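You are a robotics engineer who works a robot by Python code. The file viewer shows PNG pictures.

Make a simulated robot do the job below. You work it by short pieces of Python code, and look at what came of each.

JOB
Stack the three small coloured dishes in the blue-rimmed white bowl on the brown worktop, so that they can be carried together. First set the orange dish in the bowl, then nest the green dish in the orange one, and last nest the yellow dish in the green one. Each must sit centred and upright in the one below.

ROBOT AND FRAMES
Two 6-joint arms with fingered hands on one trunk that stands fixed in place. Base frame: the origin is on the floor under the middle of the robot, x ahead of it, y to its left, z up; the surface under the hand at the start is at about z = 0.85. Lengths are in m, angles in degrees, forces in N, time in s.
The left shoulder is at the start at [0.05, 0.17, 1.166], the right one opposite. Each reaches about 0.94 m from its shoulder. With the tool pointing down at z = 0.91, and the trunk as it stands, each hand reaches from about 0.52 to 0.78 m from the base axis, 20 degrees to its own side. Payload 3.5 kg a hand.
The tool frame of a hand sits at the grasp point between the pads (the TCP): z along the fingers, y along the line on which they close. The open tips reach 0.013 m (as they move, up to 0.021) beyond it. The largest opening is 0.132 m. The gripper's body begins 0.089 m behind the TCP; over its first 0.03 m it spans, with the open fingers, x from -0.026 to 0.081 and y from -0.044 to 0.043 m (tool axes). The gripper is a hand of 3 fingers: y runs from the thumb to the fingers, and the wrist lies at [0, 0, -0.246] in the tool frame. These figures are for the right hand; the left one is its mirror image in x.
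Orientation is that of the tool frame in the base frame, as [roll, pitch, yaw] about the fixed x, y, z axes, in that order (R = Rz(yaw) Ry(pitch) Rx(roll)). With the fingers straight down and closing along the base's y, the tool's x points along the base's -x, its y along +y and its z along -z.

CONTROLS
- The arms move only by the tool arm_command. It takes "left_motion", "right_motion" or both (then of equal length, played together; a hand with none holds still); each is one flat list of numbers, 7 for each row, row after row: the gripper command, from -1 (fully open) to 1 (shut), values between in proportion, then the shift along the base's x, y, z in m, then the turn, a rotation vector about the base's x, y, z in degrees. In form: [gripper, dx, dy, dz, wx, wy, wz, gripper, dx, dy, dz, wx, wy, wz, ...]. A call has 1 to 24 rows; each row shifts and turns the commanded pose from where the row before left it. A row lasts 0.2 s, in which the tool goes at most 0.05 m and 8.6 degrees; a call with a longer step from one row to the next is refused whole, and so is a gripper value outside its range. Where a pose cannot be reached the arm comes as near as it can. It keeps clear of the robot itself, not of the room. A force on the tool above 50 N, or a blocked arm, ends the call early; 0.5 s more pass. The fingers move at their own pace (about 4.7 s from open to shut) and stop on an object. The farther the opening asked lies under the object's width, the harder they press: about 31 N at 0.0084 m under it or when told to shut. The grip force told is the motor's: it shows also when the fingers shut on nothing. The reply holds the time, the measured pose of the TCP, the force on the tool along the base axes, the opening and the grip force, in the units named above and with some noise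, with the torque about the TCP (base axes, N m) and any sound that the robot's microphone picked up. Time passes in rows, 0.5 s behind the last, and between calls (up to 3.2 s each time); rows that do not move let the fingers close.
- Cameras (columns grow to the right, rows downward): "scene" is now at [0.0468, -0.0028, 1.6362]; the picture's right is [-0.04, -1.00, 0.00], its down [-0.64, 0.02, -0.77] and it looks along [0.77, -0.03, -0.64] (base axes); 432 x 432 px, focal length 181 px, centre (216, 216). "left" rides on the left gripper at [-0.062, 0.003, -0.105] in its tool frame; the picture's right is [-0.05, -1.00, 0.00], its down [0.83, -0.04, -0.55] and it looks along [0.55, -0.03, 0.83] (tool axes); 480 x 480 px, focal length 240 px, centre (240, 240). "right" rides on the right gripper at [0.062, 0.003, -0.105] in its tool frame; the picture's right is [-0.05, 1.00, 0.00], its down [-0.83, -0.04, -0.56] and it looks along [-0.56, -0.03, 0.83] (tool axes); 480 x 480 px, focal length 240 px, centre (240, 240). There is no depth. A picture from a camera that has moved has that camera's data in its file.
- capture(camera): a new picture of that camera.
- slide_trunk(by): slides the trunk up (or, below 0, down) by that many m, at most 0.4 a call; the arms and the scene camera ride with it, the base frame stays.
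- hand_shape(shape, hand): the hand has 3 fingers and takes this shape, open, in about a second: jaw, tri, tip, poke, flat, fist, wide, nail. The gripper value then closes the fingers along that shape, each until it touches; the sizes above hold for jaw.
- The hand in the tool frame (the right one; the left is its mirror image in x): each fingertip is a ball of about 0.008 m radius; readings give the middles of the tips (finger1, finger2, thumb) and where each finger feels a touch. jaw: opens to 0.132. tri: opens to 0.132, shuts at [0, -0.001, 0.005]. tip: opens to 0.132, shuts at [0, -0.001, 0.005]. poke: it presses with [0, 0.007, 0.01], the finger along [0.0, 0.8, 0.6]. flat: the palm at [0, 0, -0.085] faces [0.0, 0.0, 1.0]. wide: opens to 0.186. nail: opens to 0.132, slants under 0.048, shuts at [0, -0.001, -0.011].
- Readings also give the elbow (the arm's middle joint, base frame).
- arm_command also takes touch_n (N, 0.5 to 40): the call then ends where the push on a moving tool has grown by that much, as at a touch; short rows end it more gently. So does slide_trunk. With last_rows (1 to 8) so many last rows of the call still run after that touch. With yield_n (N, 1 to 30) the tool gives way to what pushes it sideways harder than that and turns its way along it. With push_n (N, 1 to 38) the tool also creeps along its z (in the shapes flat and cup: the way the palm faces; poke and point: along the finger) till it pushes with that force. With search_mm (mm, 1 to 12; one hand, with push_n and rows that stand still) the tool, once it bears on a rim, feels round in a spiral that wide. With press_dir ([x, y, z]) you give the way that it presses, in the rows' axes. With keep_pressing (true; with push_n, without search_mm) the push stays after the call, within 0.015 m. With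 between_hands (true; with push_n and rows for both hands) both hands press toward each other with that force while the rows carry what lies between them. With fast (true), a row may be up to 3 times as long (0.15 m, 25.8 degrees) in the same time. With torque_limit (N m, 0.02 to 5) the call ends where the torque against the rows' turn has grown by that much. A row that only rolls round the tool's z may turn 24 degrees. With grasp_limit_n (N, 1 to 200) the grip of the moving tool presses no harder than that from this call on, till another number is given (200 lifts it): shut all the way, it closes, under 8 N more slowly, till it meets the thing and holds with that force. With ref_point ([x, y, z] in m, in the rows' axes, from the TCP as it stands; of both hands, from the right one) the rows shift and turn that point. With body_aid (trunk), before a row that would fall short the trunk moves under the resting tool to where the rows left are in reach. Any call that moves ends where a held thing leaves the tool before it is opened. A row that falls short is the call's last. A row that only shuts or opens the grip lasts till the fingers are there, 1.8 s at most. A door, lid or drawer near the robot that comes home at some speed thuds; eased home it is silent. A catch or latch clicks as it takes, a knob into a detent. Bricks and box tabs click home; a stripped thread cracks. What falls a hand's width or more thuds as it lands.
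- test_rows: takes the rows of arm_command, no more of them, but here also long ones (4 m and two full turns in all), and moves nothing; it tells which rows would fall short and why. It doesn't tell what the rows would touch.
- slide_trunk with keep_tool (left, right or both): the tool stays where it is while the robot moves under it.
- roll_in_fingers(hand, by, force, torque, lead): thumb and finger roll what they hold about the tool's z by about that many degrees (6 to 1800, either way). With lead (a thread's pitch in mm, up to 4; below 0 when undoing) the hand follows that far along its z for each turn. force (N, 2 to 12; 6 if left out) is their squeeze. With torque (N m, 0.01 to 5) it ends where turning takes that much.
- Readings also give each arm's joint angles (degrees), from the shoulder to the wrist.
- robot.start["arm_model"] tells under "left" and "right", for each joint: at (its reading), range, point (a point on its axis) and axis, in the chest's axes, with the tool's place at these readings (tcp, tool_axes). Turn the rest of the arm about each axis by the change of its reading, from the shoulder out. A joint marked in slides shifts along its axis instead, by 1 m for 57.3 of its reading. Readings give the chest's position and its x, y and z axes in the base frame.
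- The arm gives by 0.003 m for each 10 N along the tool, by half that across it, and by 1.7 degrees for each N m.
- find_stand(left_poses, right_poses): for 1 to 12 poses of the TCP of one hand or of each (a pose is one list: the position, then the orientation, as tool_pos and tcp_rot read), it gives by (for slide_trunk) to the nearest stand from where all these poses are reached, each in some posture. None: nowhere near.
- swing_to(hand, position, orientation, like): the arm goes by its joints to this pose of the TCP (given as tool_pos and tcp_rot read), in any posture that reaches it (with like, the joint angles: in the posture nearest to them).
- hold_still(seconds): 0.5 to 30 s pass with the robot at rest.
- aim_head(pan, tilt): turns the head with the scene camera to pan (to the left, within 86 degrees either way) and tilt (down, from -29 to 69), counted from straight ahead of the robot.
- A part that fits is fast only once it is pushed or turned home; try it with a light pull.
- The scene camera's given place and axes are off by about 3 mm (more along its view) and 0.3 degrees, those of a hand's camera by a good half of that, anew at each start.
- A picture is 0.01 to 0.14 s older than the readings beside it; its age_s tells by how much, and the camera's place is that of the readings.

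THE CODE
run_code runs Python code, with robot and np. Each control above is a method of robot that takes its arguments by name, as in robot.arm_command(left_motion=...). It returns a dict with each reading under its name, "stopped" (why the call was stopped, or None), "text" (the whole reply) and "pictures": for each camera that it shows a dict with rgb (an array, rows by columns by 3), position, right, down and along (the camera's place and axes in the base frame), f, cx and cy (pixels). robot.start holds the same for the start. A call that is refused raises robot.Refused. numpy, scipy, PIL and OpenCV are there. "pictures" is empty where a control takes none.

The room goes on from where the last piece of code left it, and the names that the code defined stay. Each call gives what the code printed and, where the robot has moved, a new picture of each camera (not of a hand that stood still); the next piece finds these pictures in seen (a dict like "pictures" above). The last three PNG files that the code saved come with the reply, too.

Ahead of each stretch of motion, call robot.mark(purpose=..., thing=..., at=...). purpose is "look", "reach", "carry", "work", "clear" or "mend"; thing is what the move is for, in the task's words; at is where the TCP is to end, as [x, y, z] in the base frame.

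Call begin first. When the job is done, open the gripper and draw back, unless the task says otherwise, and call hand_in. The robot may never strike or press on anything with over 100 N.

Request:
begin()

```text
The code runs in /workdir/runs/start0.
time: 0.0
left_tool_pos: [0.6064, 0.2868, 1.1085]
left_tcp_rot: [-180.0, -0.1, 180.0]
left_ft_force: [0.6, 0.3, -0.4]
left_torque: [-0.02, -0.01, 0.04]
left_width: 0.1318
left_gripper_force: 0.1
left_shape: jaw
left_fingertips: [[-0.0119, 0.0742, 0.0055], [0.0119, 0.0744, 0.0039], [-0.0001, -0.0754, 0.0045]]
left_joint angles: [11.9, 108.7, 0.0, 10.2, 0.0, -108.7, 78.1]
left_elbow: [0.5125, 0.2668, 1.3261]
right_tool_pos: [0.6014, -0.1709, 1.1311]
right_tcp_rot: [-180.0, -0.2, 180.0]
right_ft_force: [-0.3, 0.1, -0.4]
right_torque: [-0.01, 0.05, -0.01]
right_width: 0.1319
right_gripper_force: 0.1
right_shape: jaw
right_fingertips: [[0.0111, 0.0741, 0.0045], [-0.0117, 0.0735, 0.0053], [0.0005, -0.0748, 0.004]]
right_joint angles: [0.2, 111.1, 0.0, 9.8, 0.0, -111.1, -90.2]
right_elbow: [0.5052, -0.1765, 1.3416]
trunk travel left (down, up): [-0.651, 0.059]
chest position: [0.0017, 0.0005, 1.1646]
chest axes: [[1.0, -0.0002, -0.001], [0.0002, 1.0, -0.0001], [0.001, 0.0001, 1.0]]
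head pan, tilt: [-2.1, 39.9]
at 0 s; pictures: scene, right, left
```

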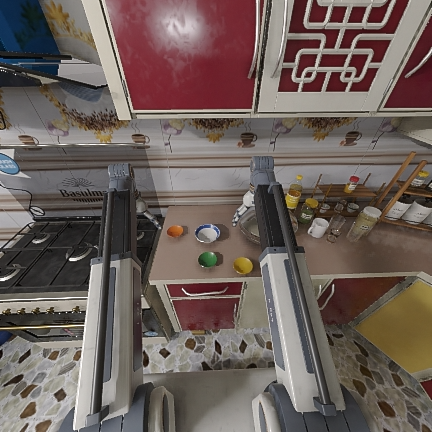

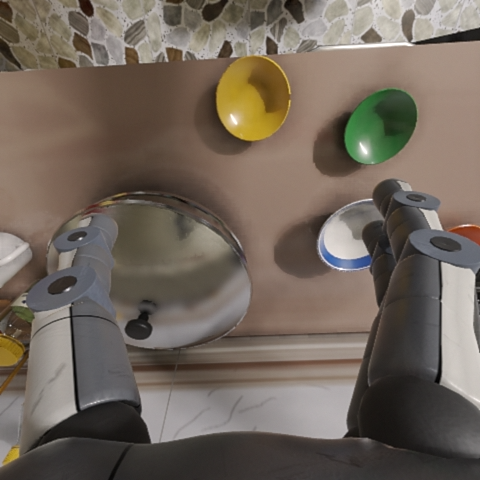

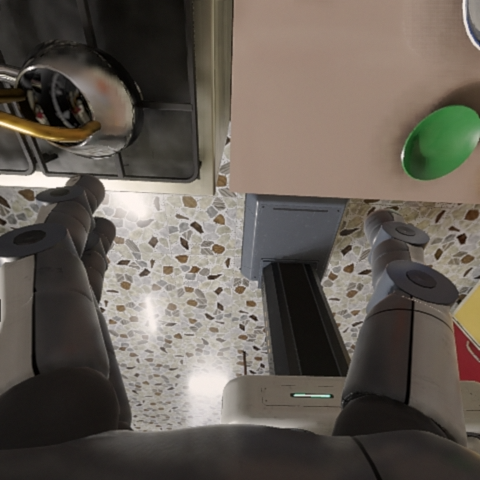

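```python
import numpy as np, cv2
from PIL import Image
print(robot.start.keys())
for k,v in robot.start['pictures'].items():
    print(k,{a:b for a,b in v.items() if a!='rgb'})
print(robot.start['arm_model'])
P=robot.start['pictures']
def crop(p,x0,y0,x1,y1,s,name):
    im=Image.fromarray(np.array(p['rgb'],dtype=np.uint8)).crop((x0,y0,x1,y1)).resize(((x1-x0)*s,(y1-y0)*s),Image.BICUBIC); im.save(name)
crop(P['scene'],140,190,290,300,7,'a.png')
crop(P['right'],200,30,480,290,4,'b.png')
crop(P['left'],240,0,480,240,4,'c.png')
```

```text
dict_keys(['stopped', 'text', 'time', 'left_tool_pos', 'left_tcp_rot', 'left_ft_force', 'left_torque', 'left_width', 'left_gripper_force', 'left_shape', 'left_fingertips', 'left_joint angles', 'left_elbow', 'right_tool_pos', 'right_tcp_rot', 'right_ft_force', 'right_torque', 'right_width', 'right_gripper_force', 'right_shape', 'right_fingertips', 'right_joint angles', 'right_elbow', 'trunk travel left (down, up)', 'chest position', 'chest axes', 'head pan, tilt', 'pictures', 'arm_model'])
scene {'position': array([ 0.0468, -0.0028,  1.6362]), 'right': array([-3.630e-02, -9.993e-01,  2.000e-04]), 'down': array([-0.6424,  0.0232, -0.766 ]), 'along': array([ 0.7655, -0.028 , -0.6428]), 'f': 180.6, 'cx': 216.0, 'cy': 216.0, 'age_s': 0.021}
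right {'position': array([ 0.5418, -0.1695,  1.2362]), 'right': array([ 5.240e-02,  9.986e-01, -5.000e-04]), 'down': array([ 0.8312, -0.0433,  0.5543]), 'along': array([ 0.5535, -0.0295, -0.8323]), 'f': 239.5, 'cx': 240.0, 'cy': 240.0, 'age_s': 0.025}
left {'position': array([0.6685, 0.2911, 1.2132]), 'right': array([ 5.050e-02, -9.988e-01, -7.000e-04]), 'down': array([-0.8298, -0.0424,  0.5565]), 'along': array([-0.5559, -0.0276, -0.8309]), 'f': 239.5, 'cx': 240.0, 'cy': 240.0, 'age_s': 0.02}
{'left': {'at': [11.88, 108.67, 0.0, 10.24, 0.0, -108.67, 78.11], 'range': [[-107.0, 107.0], [38.0, 138.0], [0.0, 0.0], [0.0, 16.0], [-164.0, 164.0], [-115.0, 115.0], [-172.0, 172.0]], 'point': [[0.0489, 0.1698, -0.1292], [0.0488, 0.1698, 0.0008], [0.3268, 0.2283, 0.0972], [0.511, 0.2671, 0.161], [0.511, 0.2671, 0.161], [0.6037, 0.2866, 0.1931], [0.6037, 0.2866, 0.1281]], 'axis': [[-0.001, -0.0001, 1.0], [0.2059, -0.9786, 0.0001], [0.0, 0.0, 0.0], [0.9267, 0.195, 0.3212], [-0.9267, -0.195, -0.3212], [0.2059, -0.9786, 0.0], [-0.0011, -0.0002, 1.0]], 'slides': [False, False, False, True, False, False, False], 'tcp': [0.6039, 0.2866, -0.0532], 'tool_axes': [[-1.0, 0.0002, -0.0011], [0.0002, 1.0, 0.0002], [0.0011, 0.0002, -1.0]]}, 'right': {'at': [0.24, 111.12, 0.0, 9.76, 0.0, -111.11, -90.23], 'range': [[-107.0, 107.0], [38.0, 138.0], [0.0, 0.0], [0.0, 16.0], [-164.0, 164.0], [-115.0, 115.0], [-172.0, 172.0]], 'point': [[0.0489, -0.1702, -0.1292], [0.0488, -0.1702, 0.0008], [0.3285, -0.1714, 0.1092], [0.5061, -0.1721, 0.1779], [0.5061, -0.1721, 0.1779], [0.5993, -0.1725, 0.2141], [0.5994, -0.1725, 0.1491]], 'axis': [[0.001, 0.0001, -1.0], [-0.0042, -1.0, -0.0001], [0.0, 0.0, 0.0], [0.9325, -0.004, 0.3613], [0.9325, -0.004, 0.3613], [-0.0042, -1.0, -0.0001], [0.0011, 0.0001, -1.0]], 'slides':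 [False, False, False, True, False, False, False], 'tcp': [0.5996, -0.1725, -0.0323], 'tool_axes': [[-1.0, 0.0002, -0.0011], [0.0002, 1.0, 0.0001], [0.0011, 0.0001, -1.0]]}}
at 0 s; pictures: a.png, b.png, c.png
```

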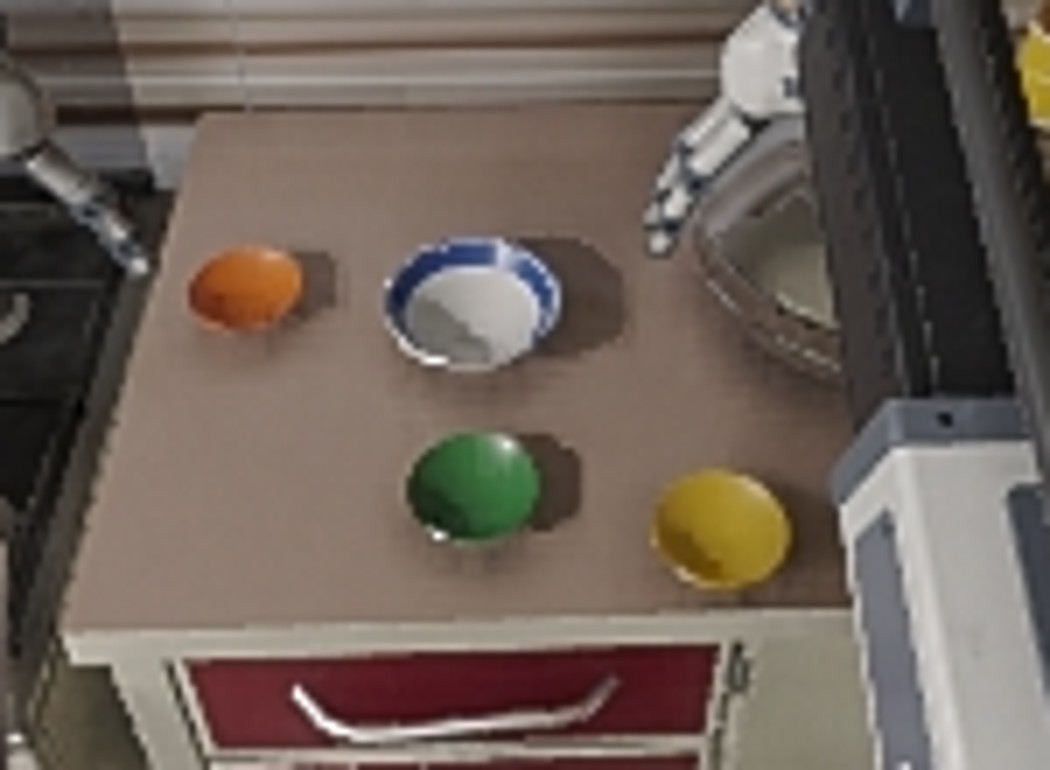

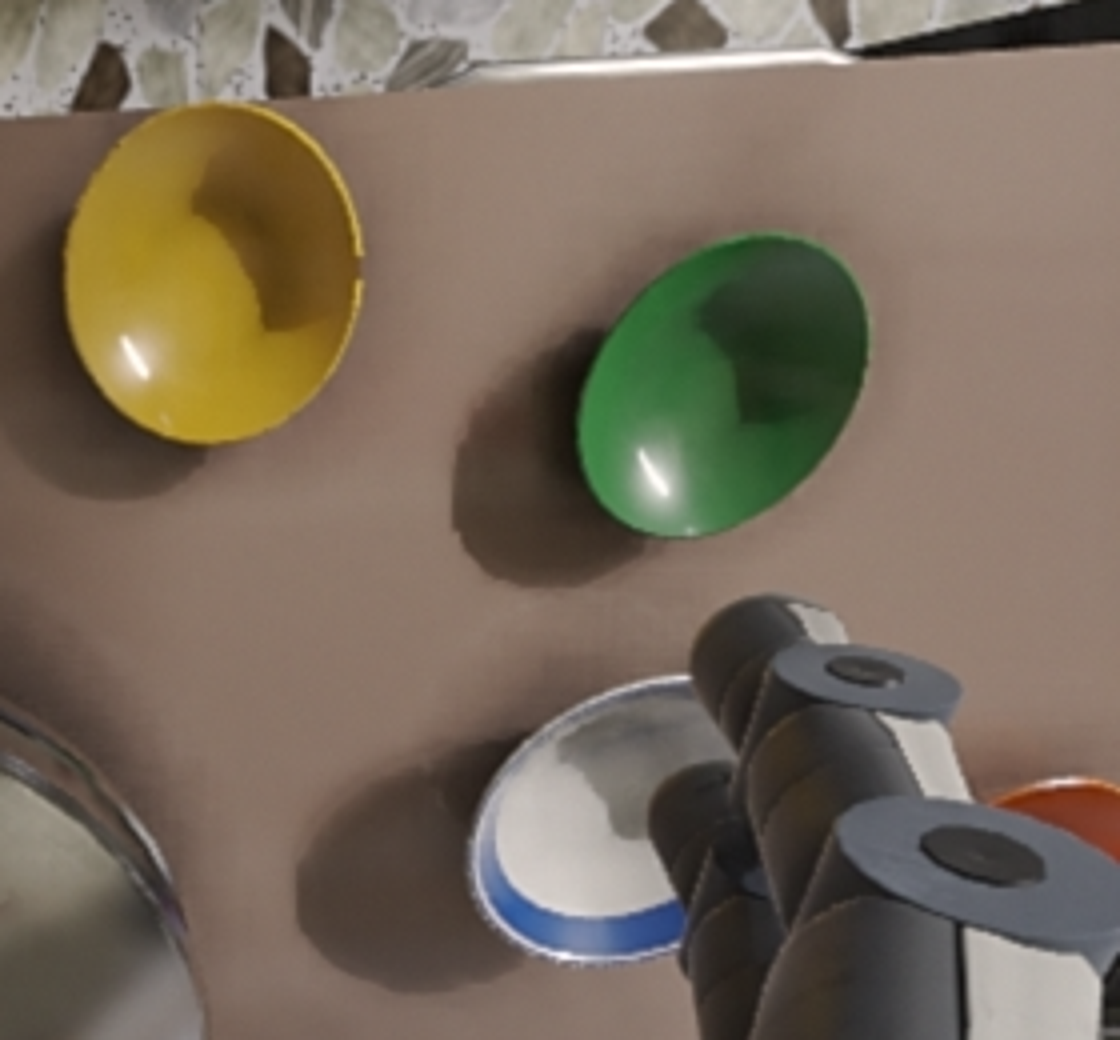

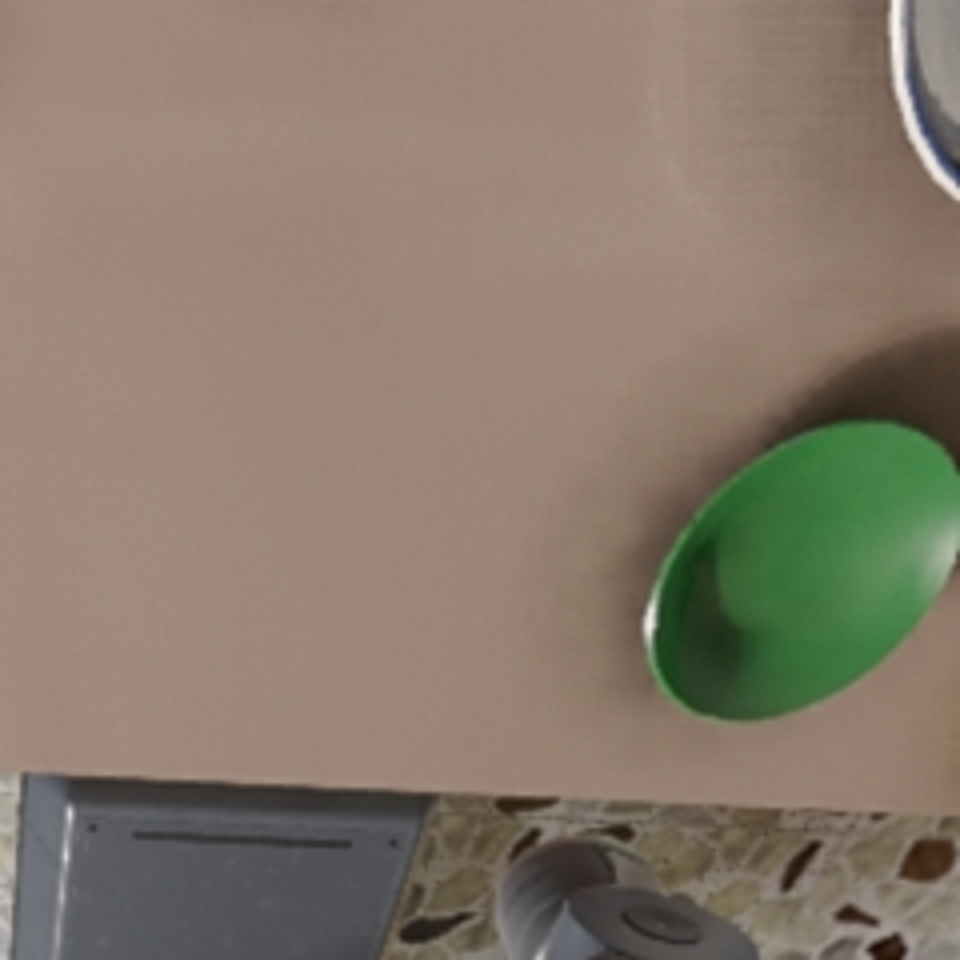

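```python
def avgcap(cam,n=5):
    ps=[robot.capture(camera=cam)['pictures'][cam] for _ in range(n)]
    p=dict(ps[0]); p['rgb']=np.mean([np.array(q['rgb'],float) for q in ps],0)
    for k in ['position','right','down','along']:
        p[k]=np.mean([np.array(q[k],float) for q in ps],0)
    return p
A={c:avgcap(c) for c in ['scene','right','left']}
for k,v in A.items(): print(k,{a:b for a,b in v.items() if a!='rgb'})
def ray(p,u,v):
    d=np.array(p['along'])+(u-p['cx'])/p['f']*np.array(p['right'])+(v-p['cy'])/p['f']*np.array(p['down'])
    return d
def onz(p,u,v,z):
    d=ray(p,u,v); o=np.array(p['position']); return o+d*(z-o[2])/d[2]
def proj(p,X):
    X=np.atleast_2d(X)-np.array(p['position'])
    z=X@np.array(p['along'])
    return np.stack([p['cx']+p['f']*(X@np.array(p['right']))/z,p['cy']+p['f']*(X@np.array(p['down']))/z],1)
crop(A['scene'],160,215,260,285,10,'a.png')
for n,(u,v) in dict(o=(140+246/7,190+289/7),b=(140+473/7,190+304/7),g=(140+474/7,190+487/7),y=(140+722/7,190+529/7)).items():
    print(n,[onz(A['scene'],u,v,z).round(4) for z in (0.85,0.88,0.9)])
for n,(u,v) in dict(g=(200+725/4,30+385/4),y=(200+213/4,30+274/4)).items():
    print(n,[onz(A['right'],u,v,z).round(4) for z in (0.85,0.88,0.9)])
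for n,(u,v) in dict(g=(240+805/4,570/4)).items():
    print(n,[onz(A['left'],u,v,z).round(4) for z in (0.85,0.88,0.9)])
```

```text
scene {'position': array([ 0.0468, -0.0028,  1.6362]), 'right': array([-3.630e-02, -9.993e-01,  2.000e-04]), 'down': array([-0.6424,  0.0232, -0.766 ]), 'along': array([ 0.7655, -0.028 , -0.6428]), 'f': 180.6, 'cx': 216.0, 'cy': 216.0, 'age_s': 0.021}
right {'position': array([ 0.5418, -0.1695,  1.2362]), 'right': array([ 5.240e-02,  9.986e-01, -5.000e-04]), 'down': array([ 0.8312, -0.0433,  0.5543]), 'along': array([ 0.5535, -0.0295, -0.8323]), 'f': 239.5, 'cx': 240.0, 'cy': 240.0, 'age_s': 0.025}
left {'position': array([0.6685, 0.2911, 1.2132]), 'right': array([ 5.050e-02, -9.988e-01, -7.000e-04]), 'down': array([-0.8298, -0.0424,  0.5565]), 'along': array([-0.5559, -0.0276, -0.8309]), 'f': 239.5, 'cx': 240.0, 'cy': 240.0, 'age_s': 0.02}
o [array([0.846 , 0.2194, 0.85  ]), array([0.8155, 0.211 , 0.88  ]), array([0.7951, 0.2053, 0.9   ])]
b [array([0.8204, 0.0201, 0.85  ]), array([0.7908, 0.0192, 0.88  ]), array([0.7712, 0.0186, 0.9   ])]
g [array([0.6283, 0.0195, 0.85  ]), array([0.6062, 0.0186, 0.88  ]), array([0.5914, 0.0181, 0.9   ])]
y [array([ 0.5848, -0.1612,  0.85  ]), array([ 0.5643, -0.1551,  0.88  ]), array([ 0.5506, -0.1511,  0.9   ])]
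g [array([0.6086, 0.0349, 0.85  ]), array([0.6034, 0.019 , 0.88  ]), array([0.6   , 0.0084, 0.9   ])]
y [array([ 0.5635, -0.1524,  0.85  ]), array([ 0.5619, -0.1537,  0.88  ]), array([ 0.5607, -0.1546,  0.9   ])]
g [array([ 6.082e-01, -6.000e-04,  8.500e-01]), array([0.6132, 0.0235, 0.88  ]), array([0.6165, 0.0396, 0.9   ])]
at 0 s; pictures: a.png
```

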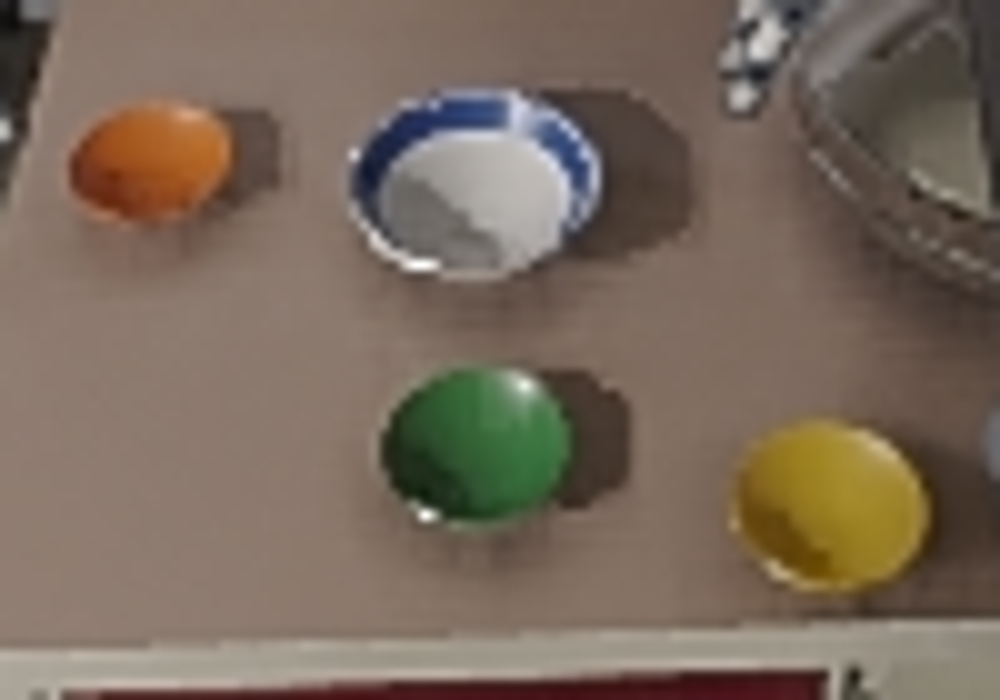

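```python
from scipy.optimize import least_squares
from scipy.ndimage import map_coordinates, gaussian_filter
def circ(c,n=72):
    t=np.linspace(0,2*np.pi,n,endpoint=False)
    return np.stack([c[0]+c[3]*np.cos(t),c[1]+c[3]*np.sin(t),c[2]+0*t],1)
def contour(p,seed,kind):
    rgb=np.array(p['rgb'],dtype=np.uint8); S=4
    big=cv2.resize(rgb,None,fx=S,fy=S,interpolation=cv2.INTER_CUBIC)
    lab=cv2.cvtColor(big,cv2.COLOR_RGB2LAB).astype(float); a=lab[...,1]-128;b=lab[...,2]-128
    if kind=='g': m=a<-6
    elif kind=='y': m=(b>25)&(a<22)
    elif kind=='o': m=(a>15)&(b>20)
    m=m.astype(np.uint8)
    n,l=cv2.connectedComponents(m); k=l[int(seed[1]*S),int(seed[0]*S)]
    cs,_=cv2.findContours((l==k).astype(np.uint8),cv2.RETR_EXTERNAL,cv2.CHAIN_APPROX_NONE)
    c=max(cs,key=len)[:,0,:]
    pts=(c+0.5)/S
    H=rgb.shape[0]
    ok=(pts.min(1)>1.5)&(pts.max(1)<H-1.5)
    return pts[ok]
def fit(obs,c0,fixz=None,fixr=None):
    def res(c):
        z=c[2] if fixz is None else fixz
        r=c[3] if fixr is None else fixr
        out=[]
        for p,pts in obs:
            o=np.array(p['position'])
            d=np.array(p['along'])+((pts[:,0:1]-p['cx'])/p['f'])*np.array(p['right'])+((pts[:,1:2]-p['cy'])/p['f'])*np.array(p['down'])
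            X=o+d*((z-o[2])/d[:,2:3])
            out.append((np.hypot(X[:,0]-c[0],X[:,1]-c[1])-r)*1000)
        return np.concatenate(out)
    s=least_squares(res,c0,loss='cauchy',f_scale=0.8,x_scale=0.001)
    return s.x.round(4),np.median(abs(s.fun)).round(2)
def overlay(p,cs,box,s,name,pts=None):
    x0,y0,x1,y1=box
    im=np.array(Image.fromarray(np.array(p['rgb'],dtype=np.uint8)).crop(box).resize(((x1-x0)*s,(y1-y0)*s),Image.BICUBIC))
    for c in cs:
        for u,v in proj(p,circ(c)): cv2.circle(im,(int((u-x0)*s),int((v-y0)*s)),1,(255,0,255),-1)
    if pts is not None:
        for u,v in pts: cv2.circle(im,(int((u-x0)*s),int((v-y0)*s)),1,(0,255,255),-1)
    Image.fromarray(im).save(name)
gs=(P['scene'],contour(P['scene'],(208,260),'g'));gr=(P['right'],contour(P['right'],(381,126),'g'));gl=(P['left'],contour(P['left'],(441,142),'g'))
ys=(P['scene'],contour(P['scene'],(243,265),'y'));yr=(P['right'],contour(P['right'],(253,110),'y'))
os_=(P['scene'],contour(P['scene'],(175,231),'o'))
print('g all',fit([gs,gr,gl],[.606,.019,.88,.047]))
print('g rl',fit([gr,gl],[.606,.019,.88,.047]))
print('g sr',fit([gr,gs],[.606,.019,.88,.047]))
print('y',fit([ys,yr],[.563,-.154,.88,.047]))
for z in (.875,.88,.885):
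    for n,o,c in [('gs',gs,(.606,.019)),('gr',gr,(.606,.019)),('gl',gl,(.606,.019)),('ys',ys,(.563,-.154)),('yr',yr,(.563,-.154)),('os',os_,(.815,.211))]:
        print(z,n,fit([o],[*c,z,.047],fixz=z))
```

```text
g all (array([0.6082, 0.02  , 0.8758, 0.0485]), np.float64(0.3))
g rl (array([0.6082, 0.02  , 0.8758, 0.0485]), np.float64(0.25))
g sr (array([0.6068, 0.0163, 0.8827, 0.0474]), np.float64(0.31))
y (array([ 0.5656, -0.1538,  0.8798,  0.0483]), np.float64(0.24))
0.875 gs (array([0.6114, 0.016 , 0.8754, 0.0475]), np.float64(1.03))
0.875 gr (array([0.6083, 0.0204, 0.875 , 0.0484]), np.float64(0.27))
0.875 gl (array([0.6082, 0.0192, 0.875 , 0.0487]), np.float64(0.26))
0.875 ys (array([ 0.5689, -0.1561,  0.8828,  0.0487]), np.float64(0.64))
0.875 yr (array([ 0.566 , -0.1535,  0.875 ,  0.0489]), np.float64(0.19))
0.875 os (array([0.8197, 0.2114, 0.875 , 0.0457]), np.float64(1.2))
0.88 gs (array([0.6077, 0.0159, 0.8799, 0.0472]), np.float64(1.02))
0.88 gr (array([0.6073, 0.0178, 0.8801, 0.0478]), np.float64(0.26))
0.88 gl (array([0.6091, 0.0232, 0.88  , 0.048 ]), np.float64(0.26))
0.88 ys (array([ 0.5655, -0.1551,  0.88  ,  0.0484]), np.float64(0.64))
0.88 yr (array([ 0.5657, -0.1538,  0.88  ,  0.0483]), np.float64(0.19))
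0.88 os (array([0.8146, 0.21  , 0.882 , 0.0454]), np.float64(1.19))
0.885 gs (array([0.604 , 0.0157, 0.8847, 0.0469]), np.float64(1.02))
0.885 gr (array([0.6064, 0.0152, 0.885 , 0.0471]), np.float64(0.26))
0.885 gl (array([0.61  , 0.0273, 0.881 , 0.0473]), np.float64(0.25))
0.885 ys (array([ 0.5621, -0.1541,  0.885 ,  0.0481]), np.float64(0.63))
0.885 yr (array([ 0.5653, -0.154 ,  0.8855,  0.0476]), np.float64(0.19))
0.885 os (array([0.8095, 0.2086, 0.8844, 0.0451]), np.float64(1.18))
at 0 s; pictures: none, as the robot has not moved
```

```python
crop(P['right'],300,185,400,285,10,'a.png')
crop(P['left'],440,0,480,60,16,'b.png')
crop(P['scene'],120,180,270,240,8,'c.png')
# worktop front edge
def edge_v(p,u,v0,v1):
    rgb=np.array(p['rgb'],float)[:,u-1:u+2].mean(1)
    g=np.linalg.norm(np.diff(rgb[v0:v1],axis=0),axis=1)
    i=np.argmax(g); 
    w=g[max(i-1,0):i+2]; idx=np.arange(max(i-1,0),max(i-1,0)+len(w))
    return v0+1+(w*idx).sum()/w.sum()
for z in (0.84,0.845,0.85,0.855):
    print(z)
    print(' r',[onz(P['right'],u+.5,edge_v(P['right'],u,int(72-u*0.063)-4,int(72-u*0.063)+6),z)[:2].round(4) for u in (20,100,180,290,450,470)])
    print(' l',[onz(P['left'],u+.5,edge_v(P['left'],u,int(193+(u-245)*0.045)-4,int(193+(u-245)*0.045)+5),z)[:2].round(4) for u in (260,300,340,400,450)])
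```

```text
0.84
 r [array([ 0.5151, -0.4654]), array([ 0.5159, -0.3555]), array([ 0.5161, -0.2474]), array([ 0.516 , -0.1022]), array([0.5155, 0.1021]), array([0.5155, 0.127 ])]
 l [array([0.5121, 0.2493]), array([0.5121, 0.1822]), array([0.5123, 0.1146]), array([0.5129, 0.0122]), array([ 0.5123, -0.0747])]
0.845
 r [array([ 0.5155, -0.4617]), array([ 0.5163, -0.3532]), array([ 0.5164, -0.2464]), array([ 0.5163, -0.103 ]), array([0.5159, 0.0986]), array([0.5158, 0.1233])]
 l [array([0.5142, 0.2499]), array([0.5142, 0.1837]), array([0.5144, 0.117 ]), array([0.515, 0.016]), array([ 0.5144, -0.0698])]
0.85
 r [array([ 0.5158, -0.4579]), array([ 0.5166, -0.3509]), array([ 0.5167, -0.2455]), array([ 0.5167, -0.1039]), array([0.5162, 0.0952]), array([0.5162, 0.1195])]
 l [array([0.5163, 0.2504]), array([0.5163, 0.1852]), array([0.5164, 0.1194]), array([0.5171, 0.0197]), array([ 0.5165, -0.0649])]
0.855
 r [array([ 0.5161, -0.4542]), array([ 0.5169, -0.3485]), array([ 0.517 , -0.2445]), array([ 0.517 , -0.1047]), array([0.5165, 0.0918]), array([0.5165, 0.1158])]
 l [array([0.5184, 0.251 ]), array([0.5183, 0.1866]), array([0.5185, 0.1217]), array([0.5192, 0.0235]), array([ 0.5186, -0.06  ])]
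at 0 s; pictures: a.png, b.png, c.png
```

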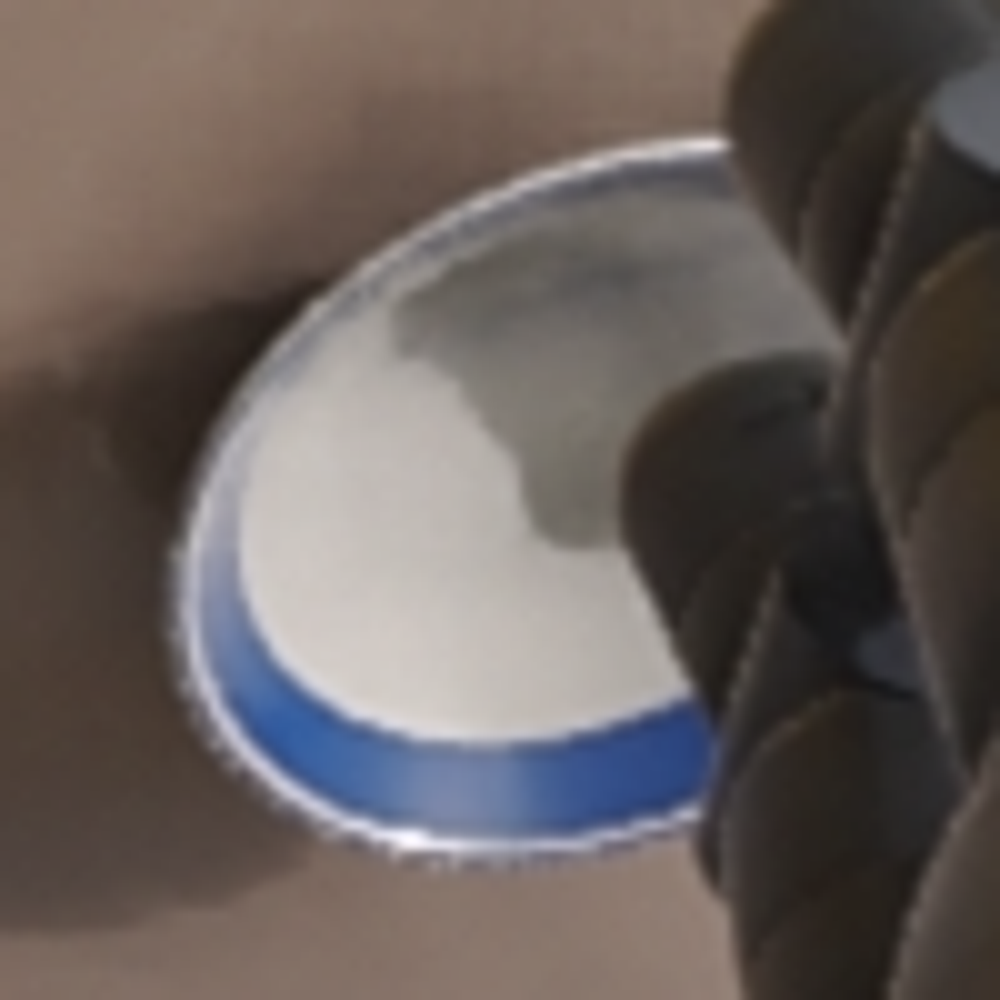

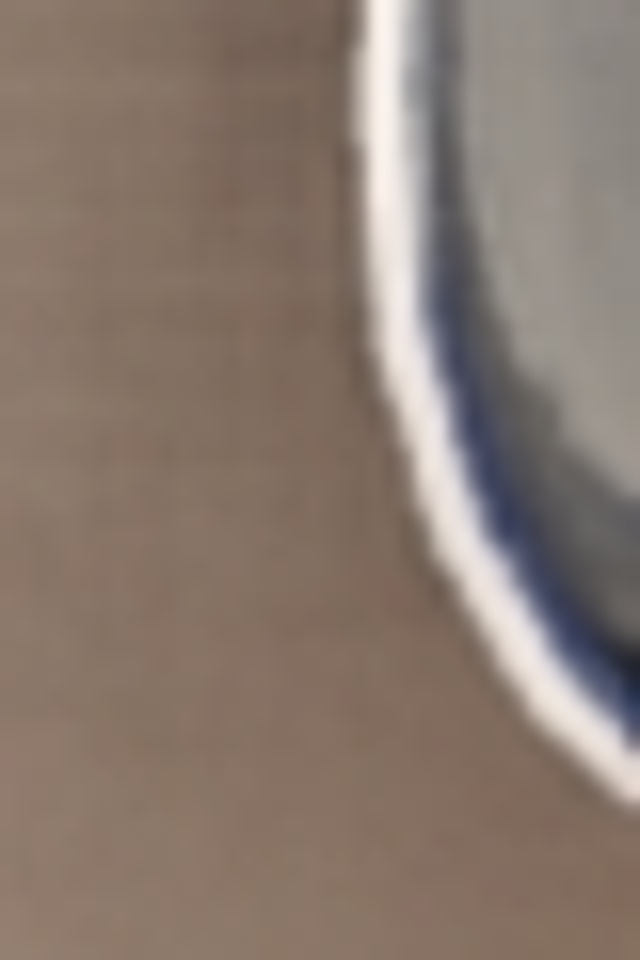

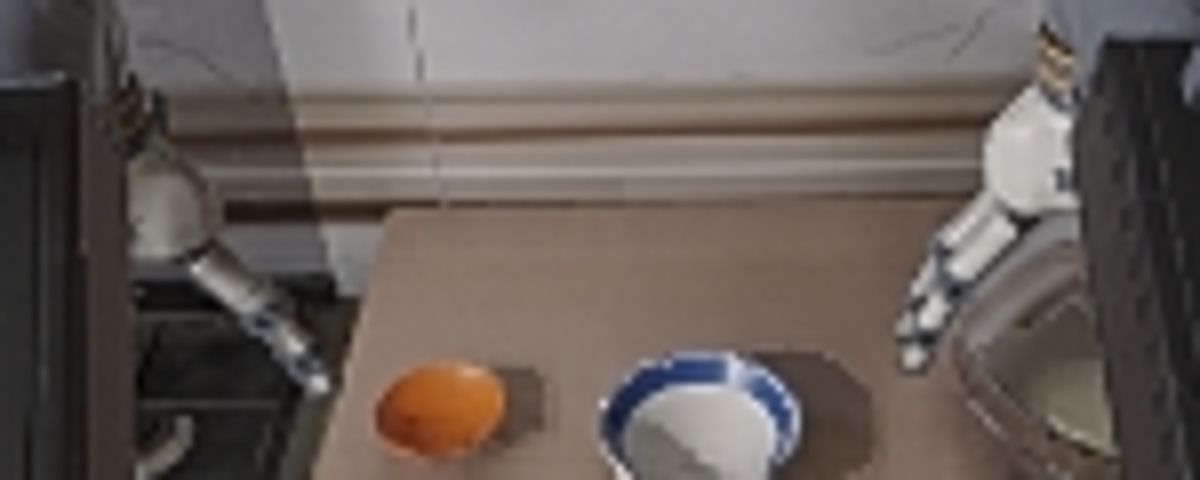

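```python
br=np.array([(720,133),(640,142),(560,165),(480,200),(400,243),(320,300),(250,378),(200,465),(176,560),(174,640),(198,715),(260,792),(340,838),(420,860),(500,863),(600,850),(690,820)])/10+[300,185]
bl=np.array([(360,20),(354,100),(358,200),(366,320),(392,440),(432,550),(480,640),(540,730),(620,795)])/16+[440,0]
bs=np.array([(348,180),(365,138),(410,102),(480,87),(550,100),(592,140),(604,185),(585,232),(535,270),(470,283),(405,270),(362,230)])/10+[160,215]
print(fit([(P['right'],br),(P['left'],bl),(P['scene'],bs)],[.78,.02,.9,.07]))
print(fit([(P['right'],br),(P['left'],bl)],[.78,.02,.9,.07]))
print(fit([(P['right'],br),(P['scene'],bs)],[.78,.02,.9,.07]))
# band lower edge
ir=np.array([(700,195),(620,197),(540,220),(460,258),(380,305),(310,365),(260,440),(240,520),(248,600),(290,665),(370,718),(480,742),(590,733),(680,700)])/10+[300,185]
il=np.array([(460,20),(460,120),(470,220),(480,340),(510,470),(560,580),(630,690)])/16+[440,0]
is_=np.array([(380,200),(385,175),(420,140),(480,128),(540,145),(570,185),(568,215)])/10+[160,215]
print(fit([(P['right'],ir),(P['left'],il),(P['scene'],is_)],[.78,.02,.88,.06]))
print(fit([(P['right'],ir),(P['scene'],is_)],[.78,.02,.88,.06]))
# band upper edge
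ur=np.array([(720,155),(640,162),(560,183),(480,218),(400,262),(200,580),(208,660),(250,740),(330,805),(420,832),(520,838),(620,825),(695,800)])/10+[300,185]
for z in (.895,.9,.905): print(fit([(P['right'],ur)],[.78,.02,z,.06],fixz=z))
for z in (.88,.885,.89): print(fit([(P['right'],ir)],[.78,.02,z,.06],fixz=z))
for hand,ps in [('left',[[.817,.213,.87,180,0,180],[.775,.02,.885,180,0,180]]),('right',[[.608,.02,.87,180,0,180],[.566,-.154,.87,180,0,180],[.775,.02,.89,180,0,180]])]:
    print(robot.find_stand(**{hand+'_poses':ps}))
```

```text
(array([0.7723, 0.0207, 0.9011, 0.0724]), np.float64(0.38))
(array([0.7727, 0.0208, 0.9006, 0.0722]), np.float64(0.23))
(array([0.769 , 0.0187, 0.9062, 0.072 ]), np.float64(0.59))
(array([0.7731, 0.021 , 0.8853, 0.0561]), np.float64(0.57))
(array([0.7705, 0.0188, 0.8898, 0.0551]), np.float64(0.72))
(array([0.7751, 0.0237, 0.895 , 0.0688]), np.float64(0.25))
(array([0.7716, 0.0208, 0.8999, 0.0678]), np.float64(0.25))
(array([0.7682, 0.018 , 0.9047, 0.0668]), np.float64(0.24))
(array([0.7767, 0.0239, 0.8801, 0.0567]), np.float64(0.42))
(array([0.7734, 0.0212, 0.8852, 0.0559]), np.float64(0.42))
(array([0.7701, 0.0184, 0.8919, 0.0551]), np.float64(0.41))
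{'stopped': None, 'text': 'by: None', 'by': None, 'pictures': {}}
{'stopped': None, 'text': 'by: None', 'by': None, 'pictures': {}}
at 0 s; pictures: scene
```

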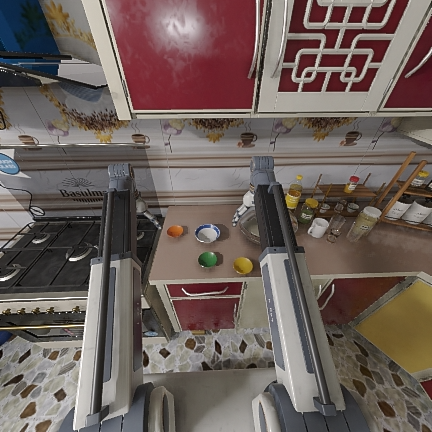

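```python
from scipy.spatial.transform import Rotation as Rot, Slerp
from scipy.interpolate import PchipInterpolator
R0=Rot.from_matrix(np.diag([-1.,1,-1]))
def ori(tilt,yaw=0): return Rot.from_euler('z',yaw,degrees=True)*Rot.from_euler('y',-tilt,degrees=True)*R0
def gv(w): return float(np.clip(1-2*w/0.132,-1,1))
last=robot.start
def pose(h): return np.array(last[h+'_tool_pos'],float),Rot.from_euler('xyz',last[h+'_tcp_rot'],degrees=True)
def rows(p0,r0,ctrl,r1,g0,g1,n,ease=True):
    # Bezier path p0 -> ctrl[-1], eased
    from math import comb
    C=np.array([p0]+list(ctrl),float); k=len(C)-1
    tt=np.linspace(0,1,400)
    B=sum(comb(k,i)*((1-tt)**(k-i)*tt**i)[:,None]*C[i] for i in range(k+1))
    L=np.r_[0,np.cumsum(np.linalg.norm(np.diff(B,axis=0),axis=1))]+tt*1e-9; L/=L[-1]
    s=np.linspace(0,1,n+1)
    if ease: s=0.35*s+0.65*(1-np.cos(np.pi*s))/2
    X=np.stack([np.interp(s,L,B[:,j]) for j in range(3)],1)
    w=(r1*r0.inv()).as_rotvec(degrees=True)
    out=[]
    for i in range(n):
        out+= [g0+(g1-g0)*s[i+1],*(X[i+1]-X[i]),*(w*(s[i+1]-s[i]))]
    return [float(x) for x in out]
def show(r,h):
    print('stopped:',r['stopped'],'t',r.get('time'))
    for k in r:
        if k.startswith(h+'_') or 'sound' in k or 'chest pos' in k: print(' ',k,r[k])
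def go(h,m,**kw):
    global last
    r=robot.arm_command(**{h+'_motion':m},**kw); last=r; show(r,h); return r
p0,r0=pose('left')
for tilt in (17,18,19,20,22):
    m=rows(p0,r0,[[.806,.213,.935]],ori(tilt,0),-1,-.75,8)+rows([.806,.213,.935],ori(tilt),[[.82,.213,.87]],ori(tilt),-.75,-.75,3)
    print(tilt,robot.test_rows(left_motion=m)['text'])
```

```text
17 left hand would fall short: row 11 (row 11: joint 3 at its end (1 is at the shoulder); short by 0.007 m and 0.0 degrees; the last pose is in reach with the trunk moved by -0.05 m; with body_aid the robot looks for a place from which the rows are in reach)
left fingertips at the last pose, as now bent (base frame): [[0.832, 0.287, 0.871], [0.809, 0.287, 0.864], [0.82, 0.138, 0.869]]
18 every row is in reach
left fingertips at the last pose, as now bent (base frame): [[0.832, 0.287, 0.871], [0.809, 0.287, 0.864], [0.82, 0.138, 0.869]]
19 every row is in reach
left fingertips at the last pose, as now bent (base frame): [[0.832, 0.287, 0.872], [0.809, 0.287, 0.864], [0.82, 0.138, 0.869]]
20 every row is in reach
left fingertips at the last pose, as now bent (base frame): [[0.832, 0.287, 0.872], [0.809, 0.287, 0.864], [0.82, 0.138, 0.869]]
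22 every row is in reach
left fingertips at the last pose, as now bent (base frame): [[0.832, 0.287, 0.872], [0.81, 0.287, 0.863], [0.82, 0.138, 0.869]]
at 0 s; pictures: scene
```

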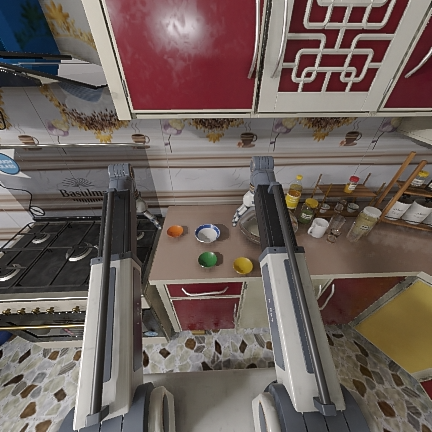

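```python
robot.mark(purpose='reach',thing='orange dish',at=[.817,.213,.877])
p0,r0=pose('left')
m=rows(p0,r0,[[.76,.22,1.05],[.798,.214,.94]],ori(18,0),-1,gv(.12),11)
r=go('left',m)
```

```text
stopped: None t 3.4
  left_tool_pos [0.7964, 0.2136, 0.9416]
  left_tcp_rot [-179.8, 17.9, 180.0]
  left_ft_force [-0.6, -0.1, 0.4]
  left_torque [0.0, 0.01, -0.03]
  left_width 0.1186
  left_gripper_force 0.0
  left_shape jaw
  left_fingertips [[-0.0119, 0.0684, 0.0058], [0.0115, 0.0677, 0.0051], [-0.0002, -0.0696, 0.0039]]
  left_joint angles [3.8, 91.0, 0.0, 14.4, 1.4, -73.1, 86.1]
  left_elbow [0.6193, 0.2105, 1.1738]
  chest position [0.0019, 0.0004, 1.1646]
at 3 s; pictures: scene, left
```

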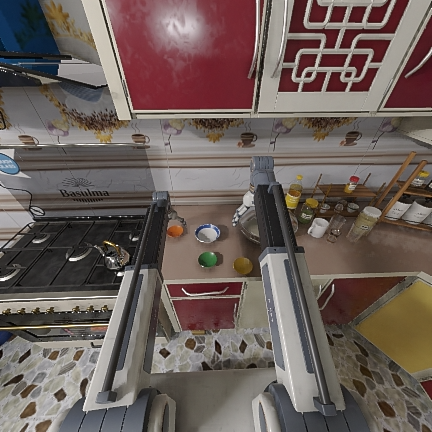

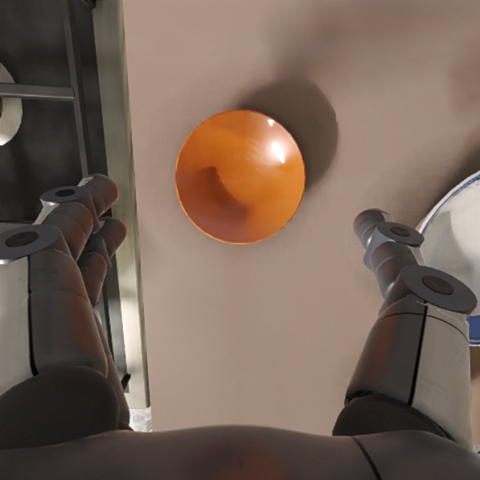

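```python
L1=seen['left']; S1=seen['scene']; st1=last
print({a:b for a,b in L1.items() if a!='rgb'})
ol=(L1,contour(L1,(240,180),'o'))
orr=(P['right'],np.array([(1000,797),(1020,787),(1045,779),(1070,776),(1095,778),(1115,783)])/4+[200,30])
print(fit([ol,os_],[.817,.213,.877,.047]))
print(fit([ol,orr],[.817,.213,.877,.047]))
for z in (.872,.876,.88): print(z,fit([ol],[.817,.213,z,.047],fixz=z))
overlay(L1,[fit([ol],[.817,.213,.877,.047],fixz=.877)[0]*[1,1,0,1]+[0,0,.877,0]],(150,60,360,270),5,'a.png')
crop(L1,340,150,480,360,5,'b.png')
crop(P['right'],440,215,480,255,20,'c.png')
```

```text
{'position': array([0.8249, 0.2171, 1.0593]), 'right': array([ 0.049 , -0.9986,  0.02  ]), 'down': array([-0.9613, -0.0417,  0.2724]), 'along': array([-0.2712, -0.0325, -0.962 ]), 'f': 239.5, 'cx': 240.0, 'cy': 240.0, 'age_s': 0.021}
(array([0.8182, 0.2128, 0.878 , 0.048 ]), np.float64(0.19))
(array([0.8392, 0.0322, 1.0593, 0.1854]), np.float64(0.0))
0.872 (array([0.818 , 0.2127, 0.872 , 0.0496]), np.float64(0.16))
0.876 (array([0.8181, 0.2128, 0.8757, 0.0485]), np.float64(0.16))
0.88 (array([0.8183, 0.2129, 0.88  , 0.0475]), np.float64(0.16))
at 3 s; pictures: a.png, b.png, c.png
```

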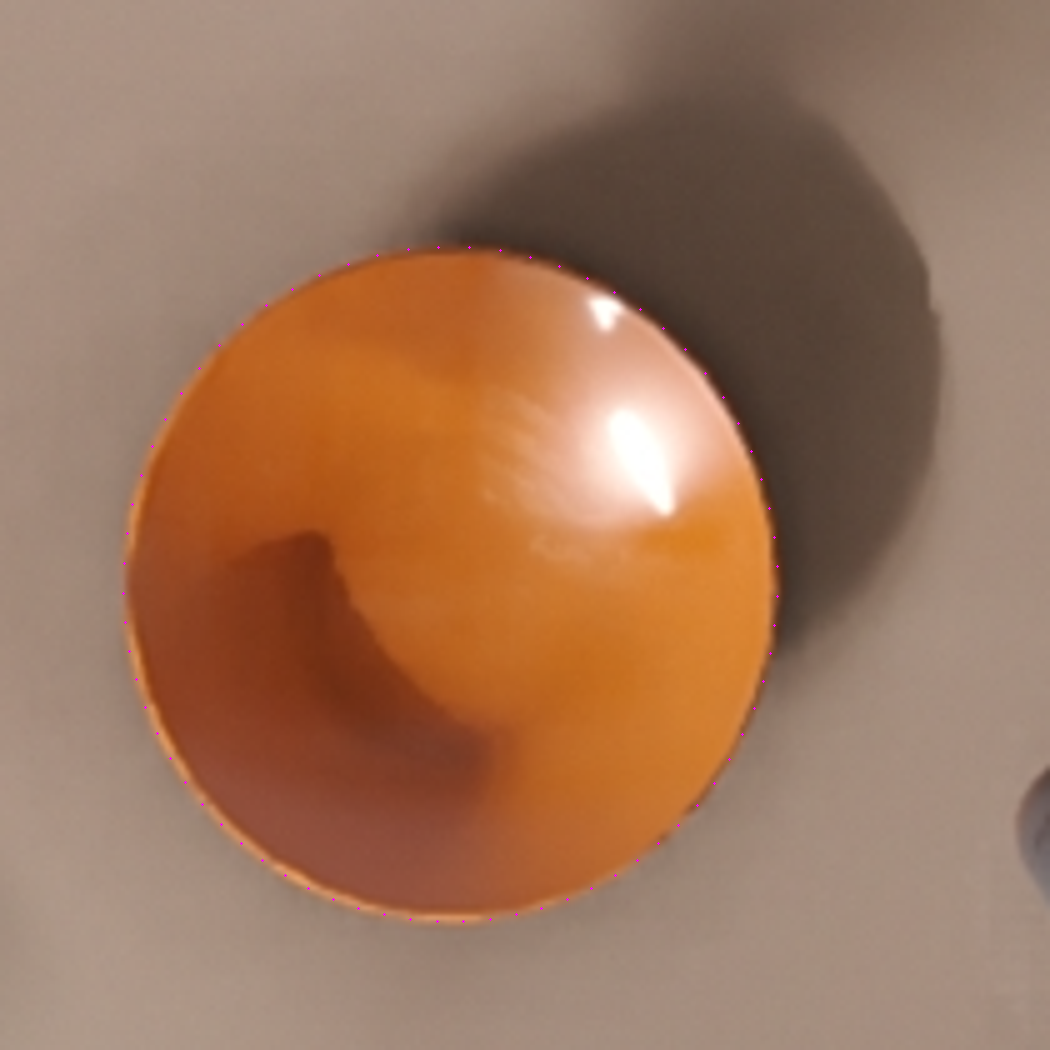

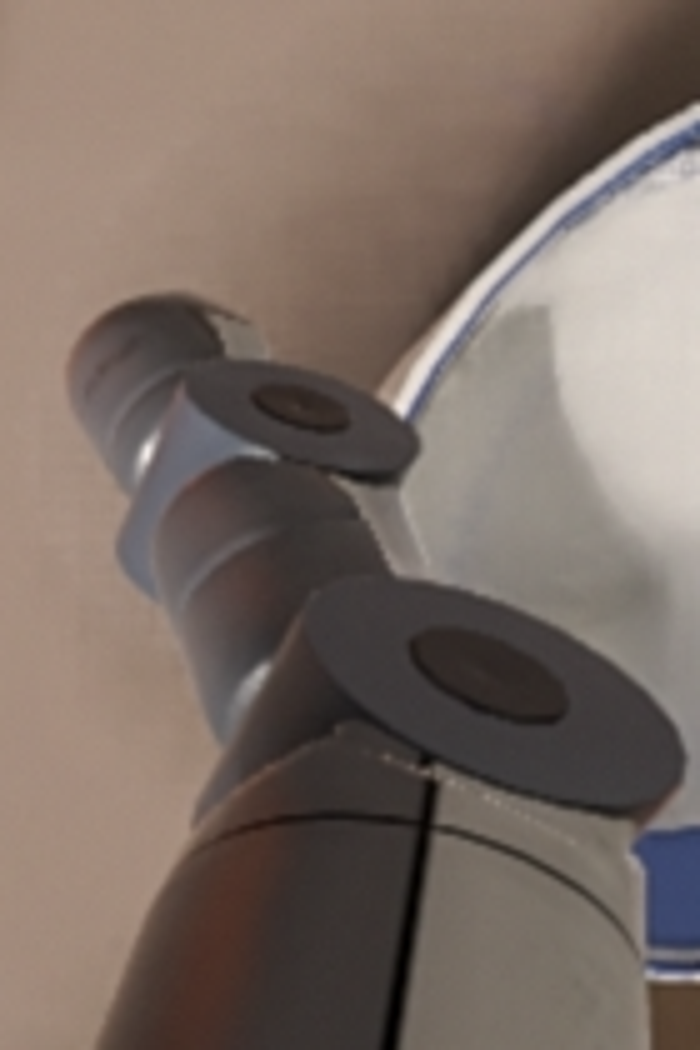

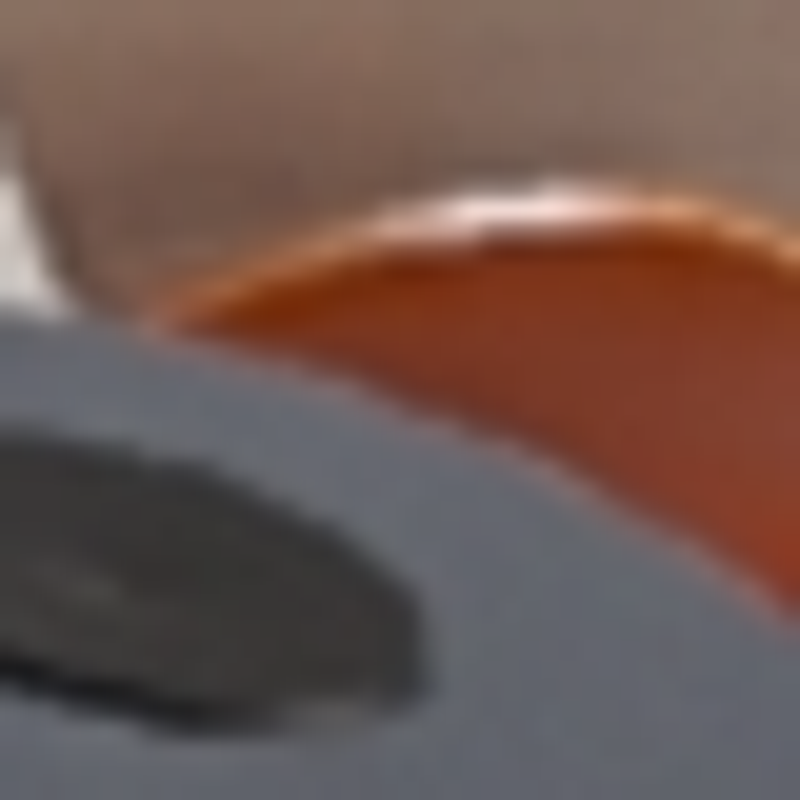

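```python
CAM={'left':np.array([-0.062,0.003,-0.105]),'right':np.array([0.062,0.003,-0.105])}
def campose(h):
    p,r=pose(h); pic=robot.capture(camera=h)['pictures'][h]
    return np.array(pic['position'])-r.apply(CAM[h]),r
pc,r0=campose('left'); print(pc,pose('left')[0])
p0=(pc+pose('left')[0])/2
robot.mark(purpose='reach',thing='orange dish',at=[.8178,.2128,.877])
m=rows(p0,ori(18),[[.8176,.2128,.8772]],ori(18),gv(.12),gv(.11),5)
r=go('left',m)
L2=r['pictures']['left']; st2=r
ol2=(L2,contour(L2,(240,230),'o'))
print(campose('left')[0])
c2=fit([ol,ol2],[.817,.213,.877,.047]); print(c2, fit([ol2],[.817,.213,.877,.047],fixr=.0484))
def tipsoverlay(h,pic,st,name,cs=(),s=2,box=(0,0,480,480)):
    p=np.array(st[h+'_tool_pos']);r=Rot.from_euler('xyz',st[h+'_tcp_rot'],degrees=True)
    p=np.array(pic['position'])-r.apply(CAM[h])
    pts=[]
    for t in st[h+'_fingertips']:
        X=p+r.apply(t); d=X-pic['position']; d/=np.linalg.norm(d); a=np.cross(d,[1,0,0]);a/=np.linalg.norm(a);b=np.cross(d,a)
        th=np.linspace(0,2*np.pi,30)[:,None]
        pts+=list(proj(pic,X+0.008*(a*np.cos(th)+b*np.sin(th))))
        print('tip',X.round(4))
    overlay(pic,cs,box,s,name,pts)
tipsoverlay('left',L2,st2,'a.png',[c2[0]],3,(60,90,420,360))
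```

```text
[0.79817018 0.2137335  0.94033705] [0.7964 0.2136 0.9416]
stopped: None t 4.8
  left_tool_pos [0.8166, 0.2123, 0.8792]
  left_tcp_rot [-179.7, 17.9, -180.0]
  left_ft_force [-0.4, -0.6, -0.1]
  left_torque [0.01, 0.0, -0.01]
  left_width 0.1066
  left_gripper_force 0.0
  left_shape jaw
  left_fingertips [[-0.011, 0.0624, 0.0065], [0.0117, 0.0625, 0.0062], [-0.0004, -0.0635, 0.0041]]
  left_joint angles [3.6, 85.8, 0.0, 15.6, 1.5, -67.8, 86.0]
  left_elbow [0.6387, 0.2067, 1.1231]
  chest position [0.0019, 0.0004, 1.1646]
Traceback (most recent call last):
  File "code9", line 11, in <module>
    L2=r['pictures']['left']; st2=r
       ~~~~~~~~~~~~~^^^^^^^^
KeyError: 'left'
at 5 s; pictures: scene, left
```

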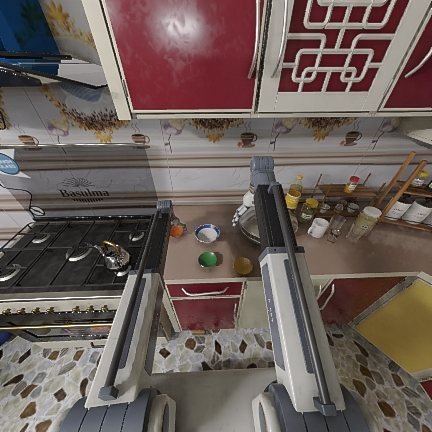

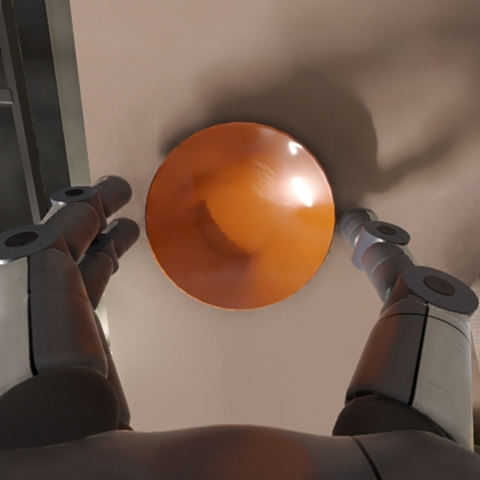

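```python
L2=seen['left']; st2=last
ol2=(L2,contour(L2,(240,230),'o'))
print(campose('left')[0])
c2=fit([ol,ol2],[.817,.213,.877,.047]); print(c2, fit([ol2],[.817,.213,.877,.047],fixr=.0484))
def tipsoverlay(h,pic,st,name,cs=(),s=2,box=(0,0,480,480)):
    p=np.array(st[h+'_tool_pos']);r=Rot.from_euler('xyz',st[h+'_tcp_rot'],degrees=True)
    p=np.array(pic['position'])-r.apply(CAM[h])
    pts=[]
    for t in st[h+'_fingertips']:
        X=p+r.apply(t); d=X-pic['position']; d/=np.linalg.norm(d); a=np.cross(d,[1,0,0]);a/=np.linalg.norm(a);b=np.cross(d,a)
        th=np.linspace(0,2*np.pi,30)[:,None]
        pts+=list(proj(pic,X+0.008*(a*np.cos(th)+b*np.sin(th))))
        print('tip',X.round(4))
    overlay(pic,cs,box,s,name,pts)
tipsoverlay('left',L2,st2,'a.png',[c2[0]],4,(60,100,420,330))
```

```text
[0.81576832 0.21225026 0.87624279]
(array([0.8174, 0.2119, 0.881 , 0.0463]), np.float64(0.47)) (array([0.8161, 0.2115, 0.8757, 0.047 ]), np.float64(0.18))
tip [0.8283 0.2746 0.8731]
tip [0.8066 0.2747 0.8664]
tip [0.8173 0.1487 0.8728]
at 5 s; pictures: a.png
```

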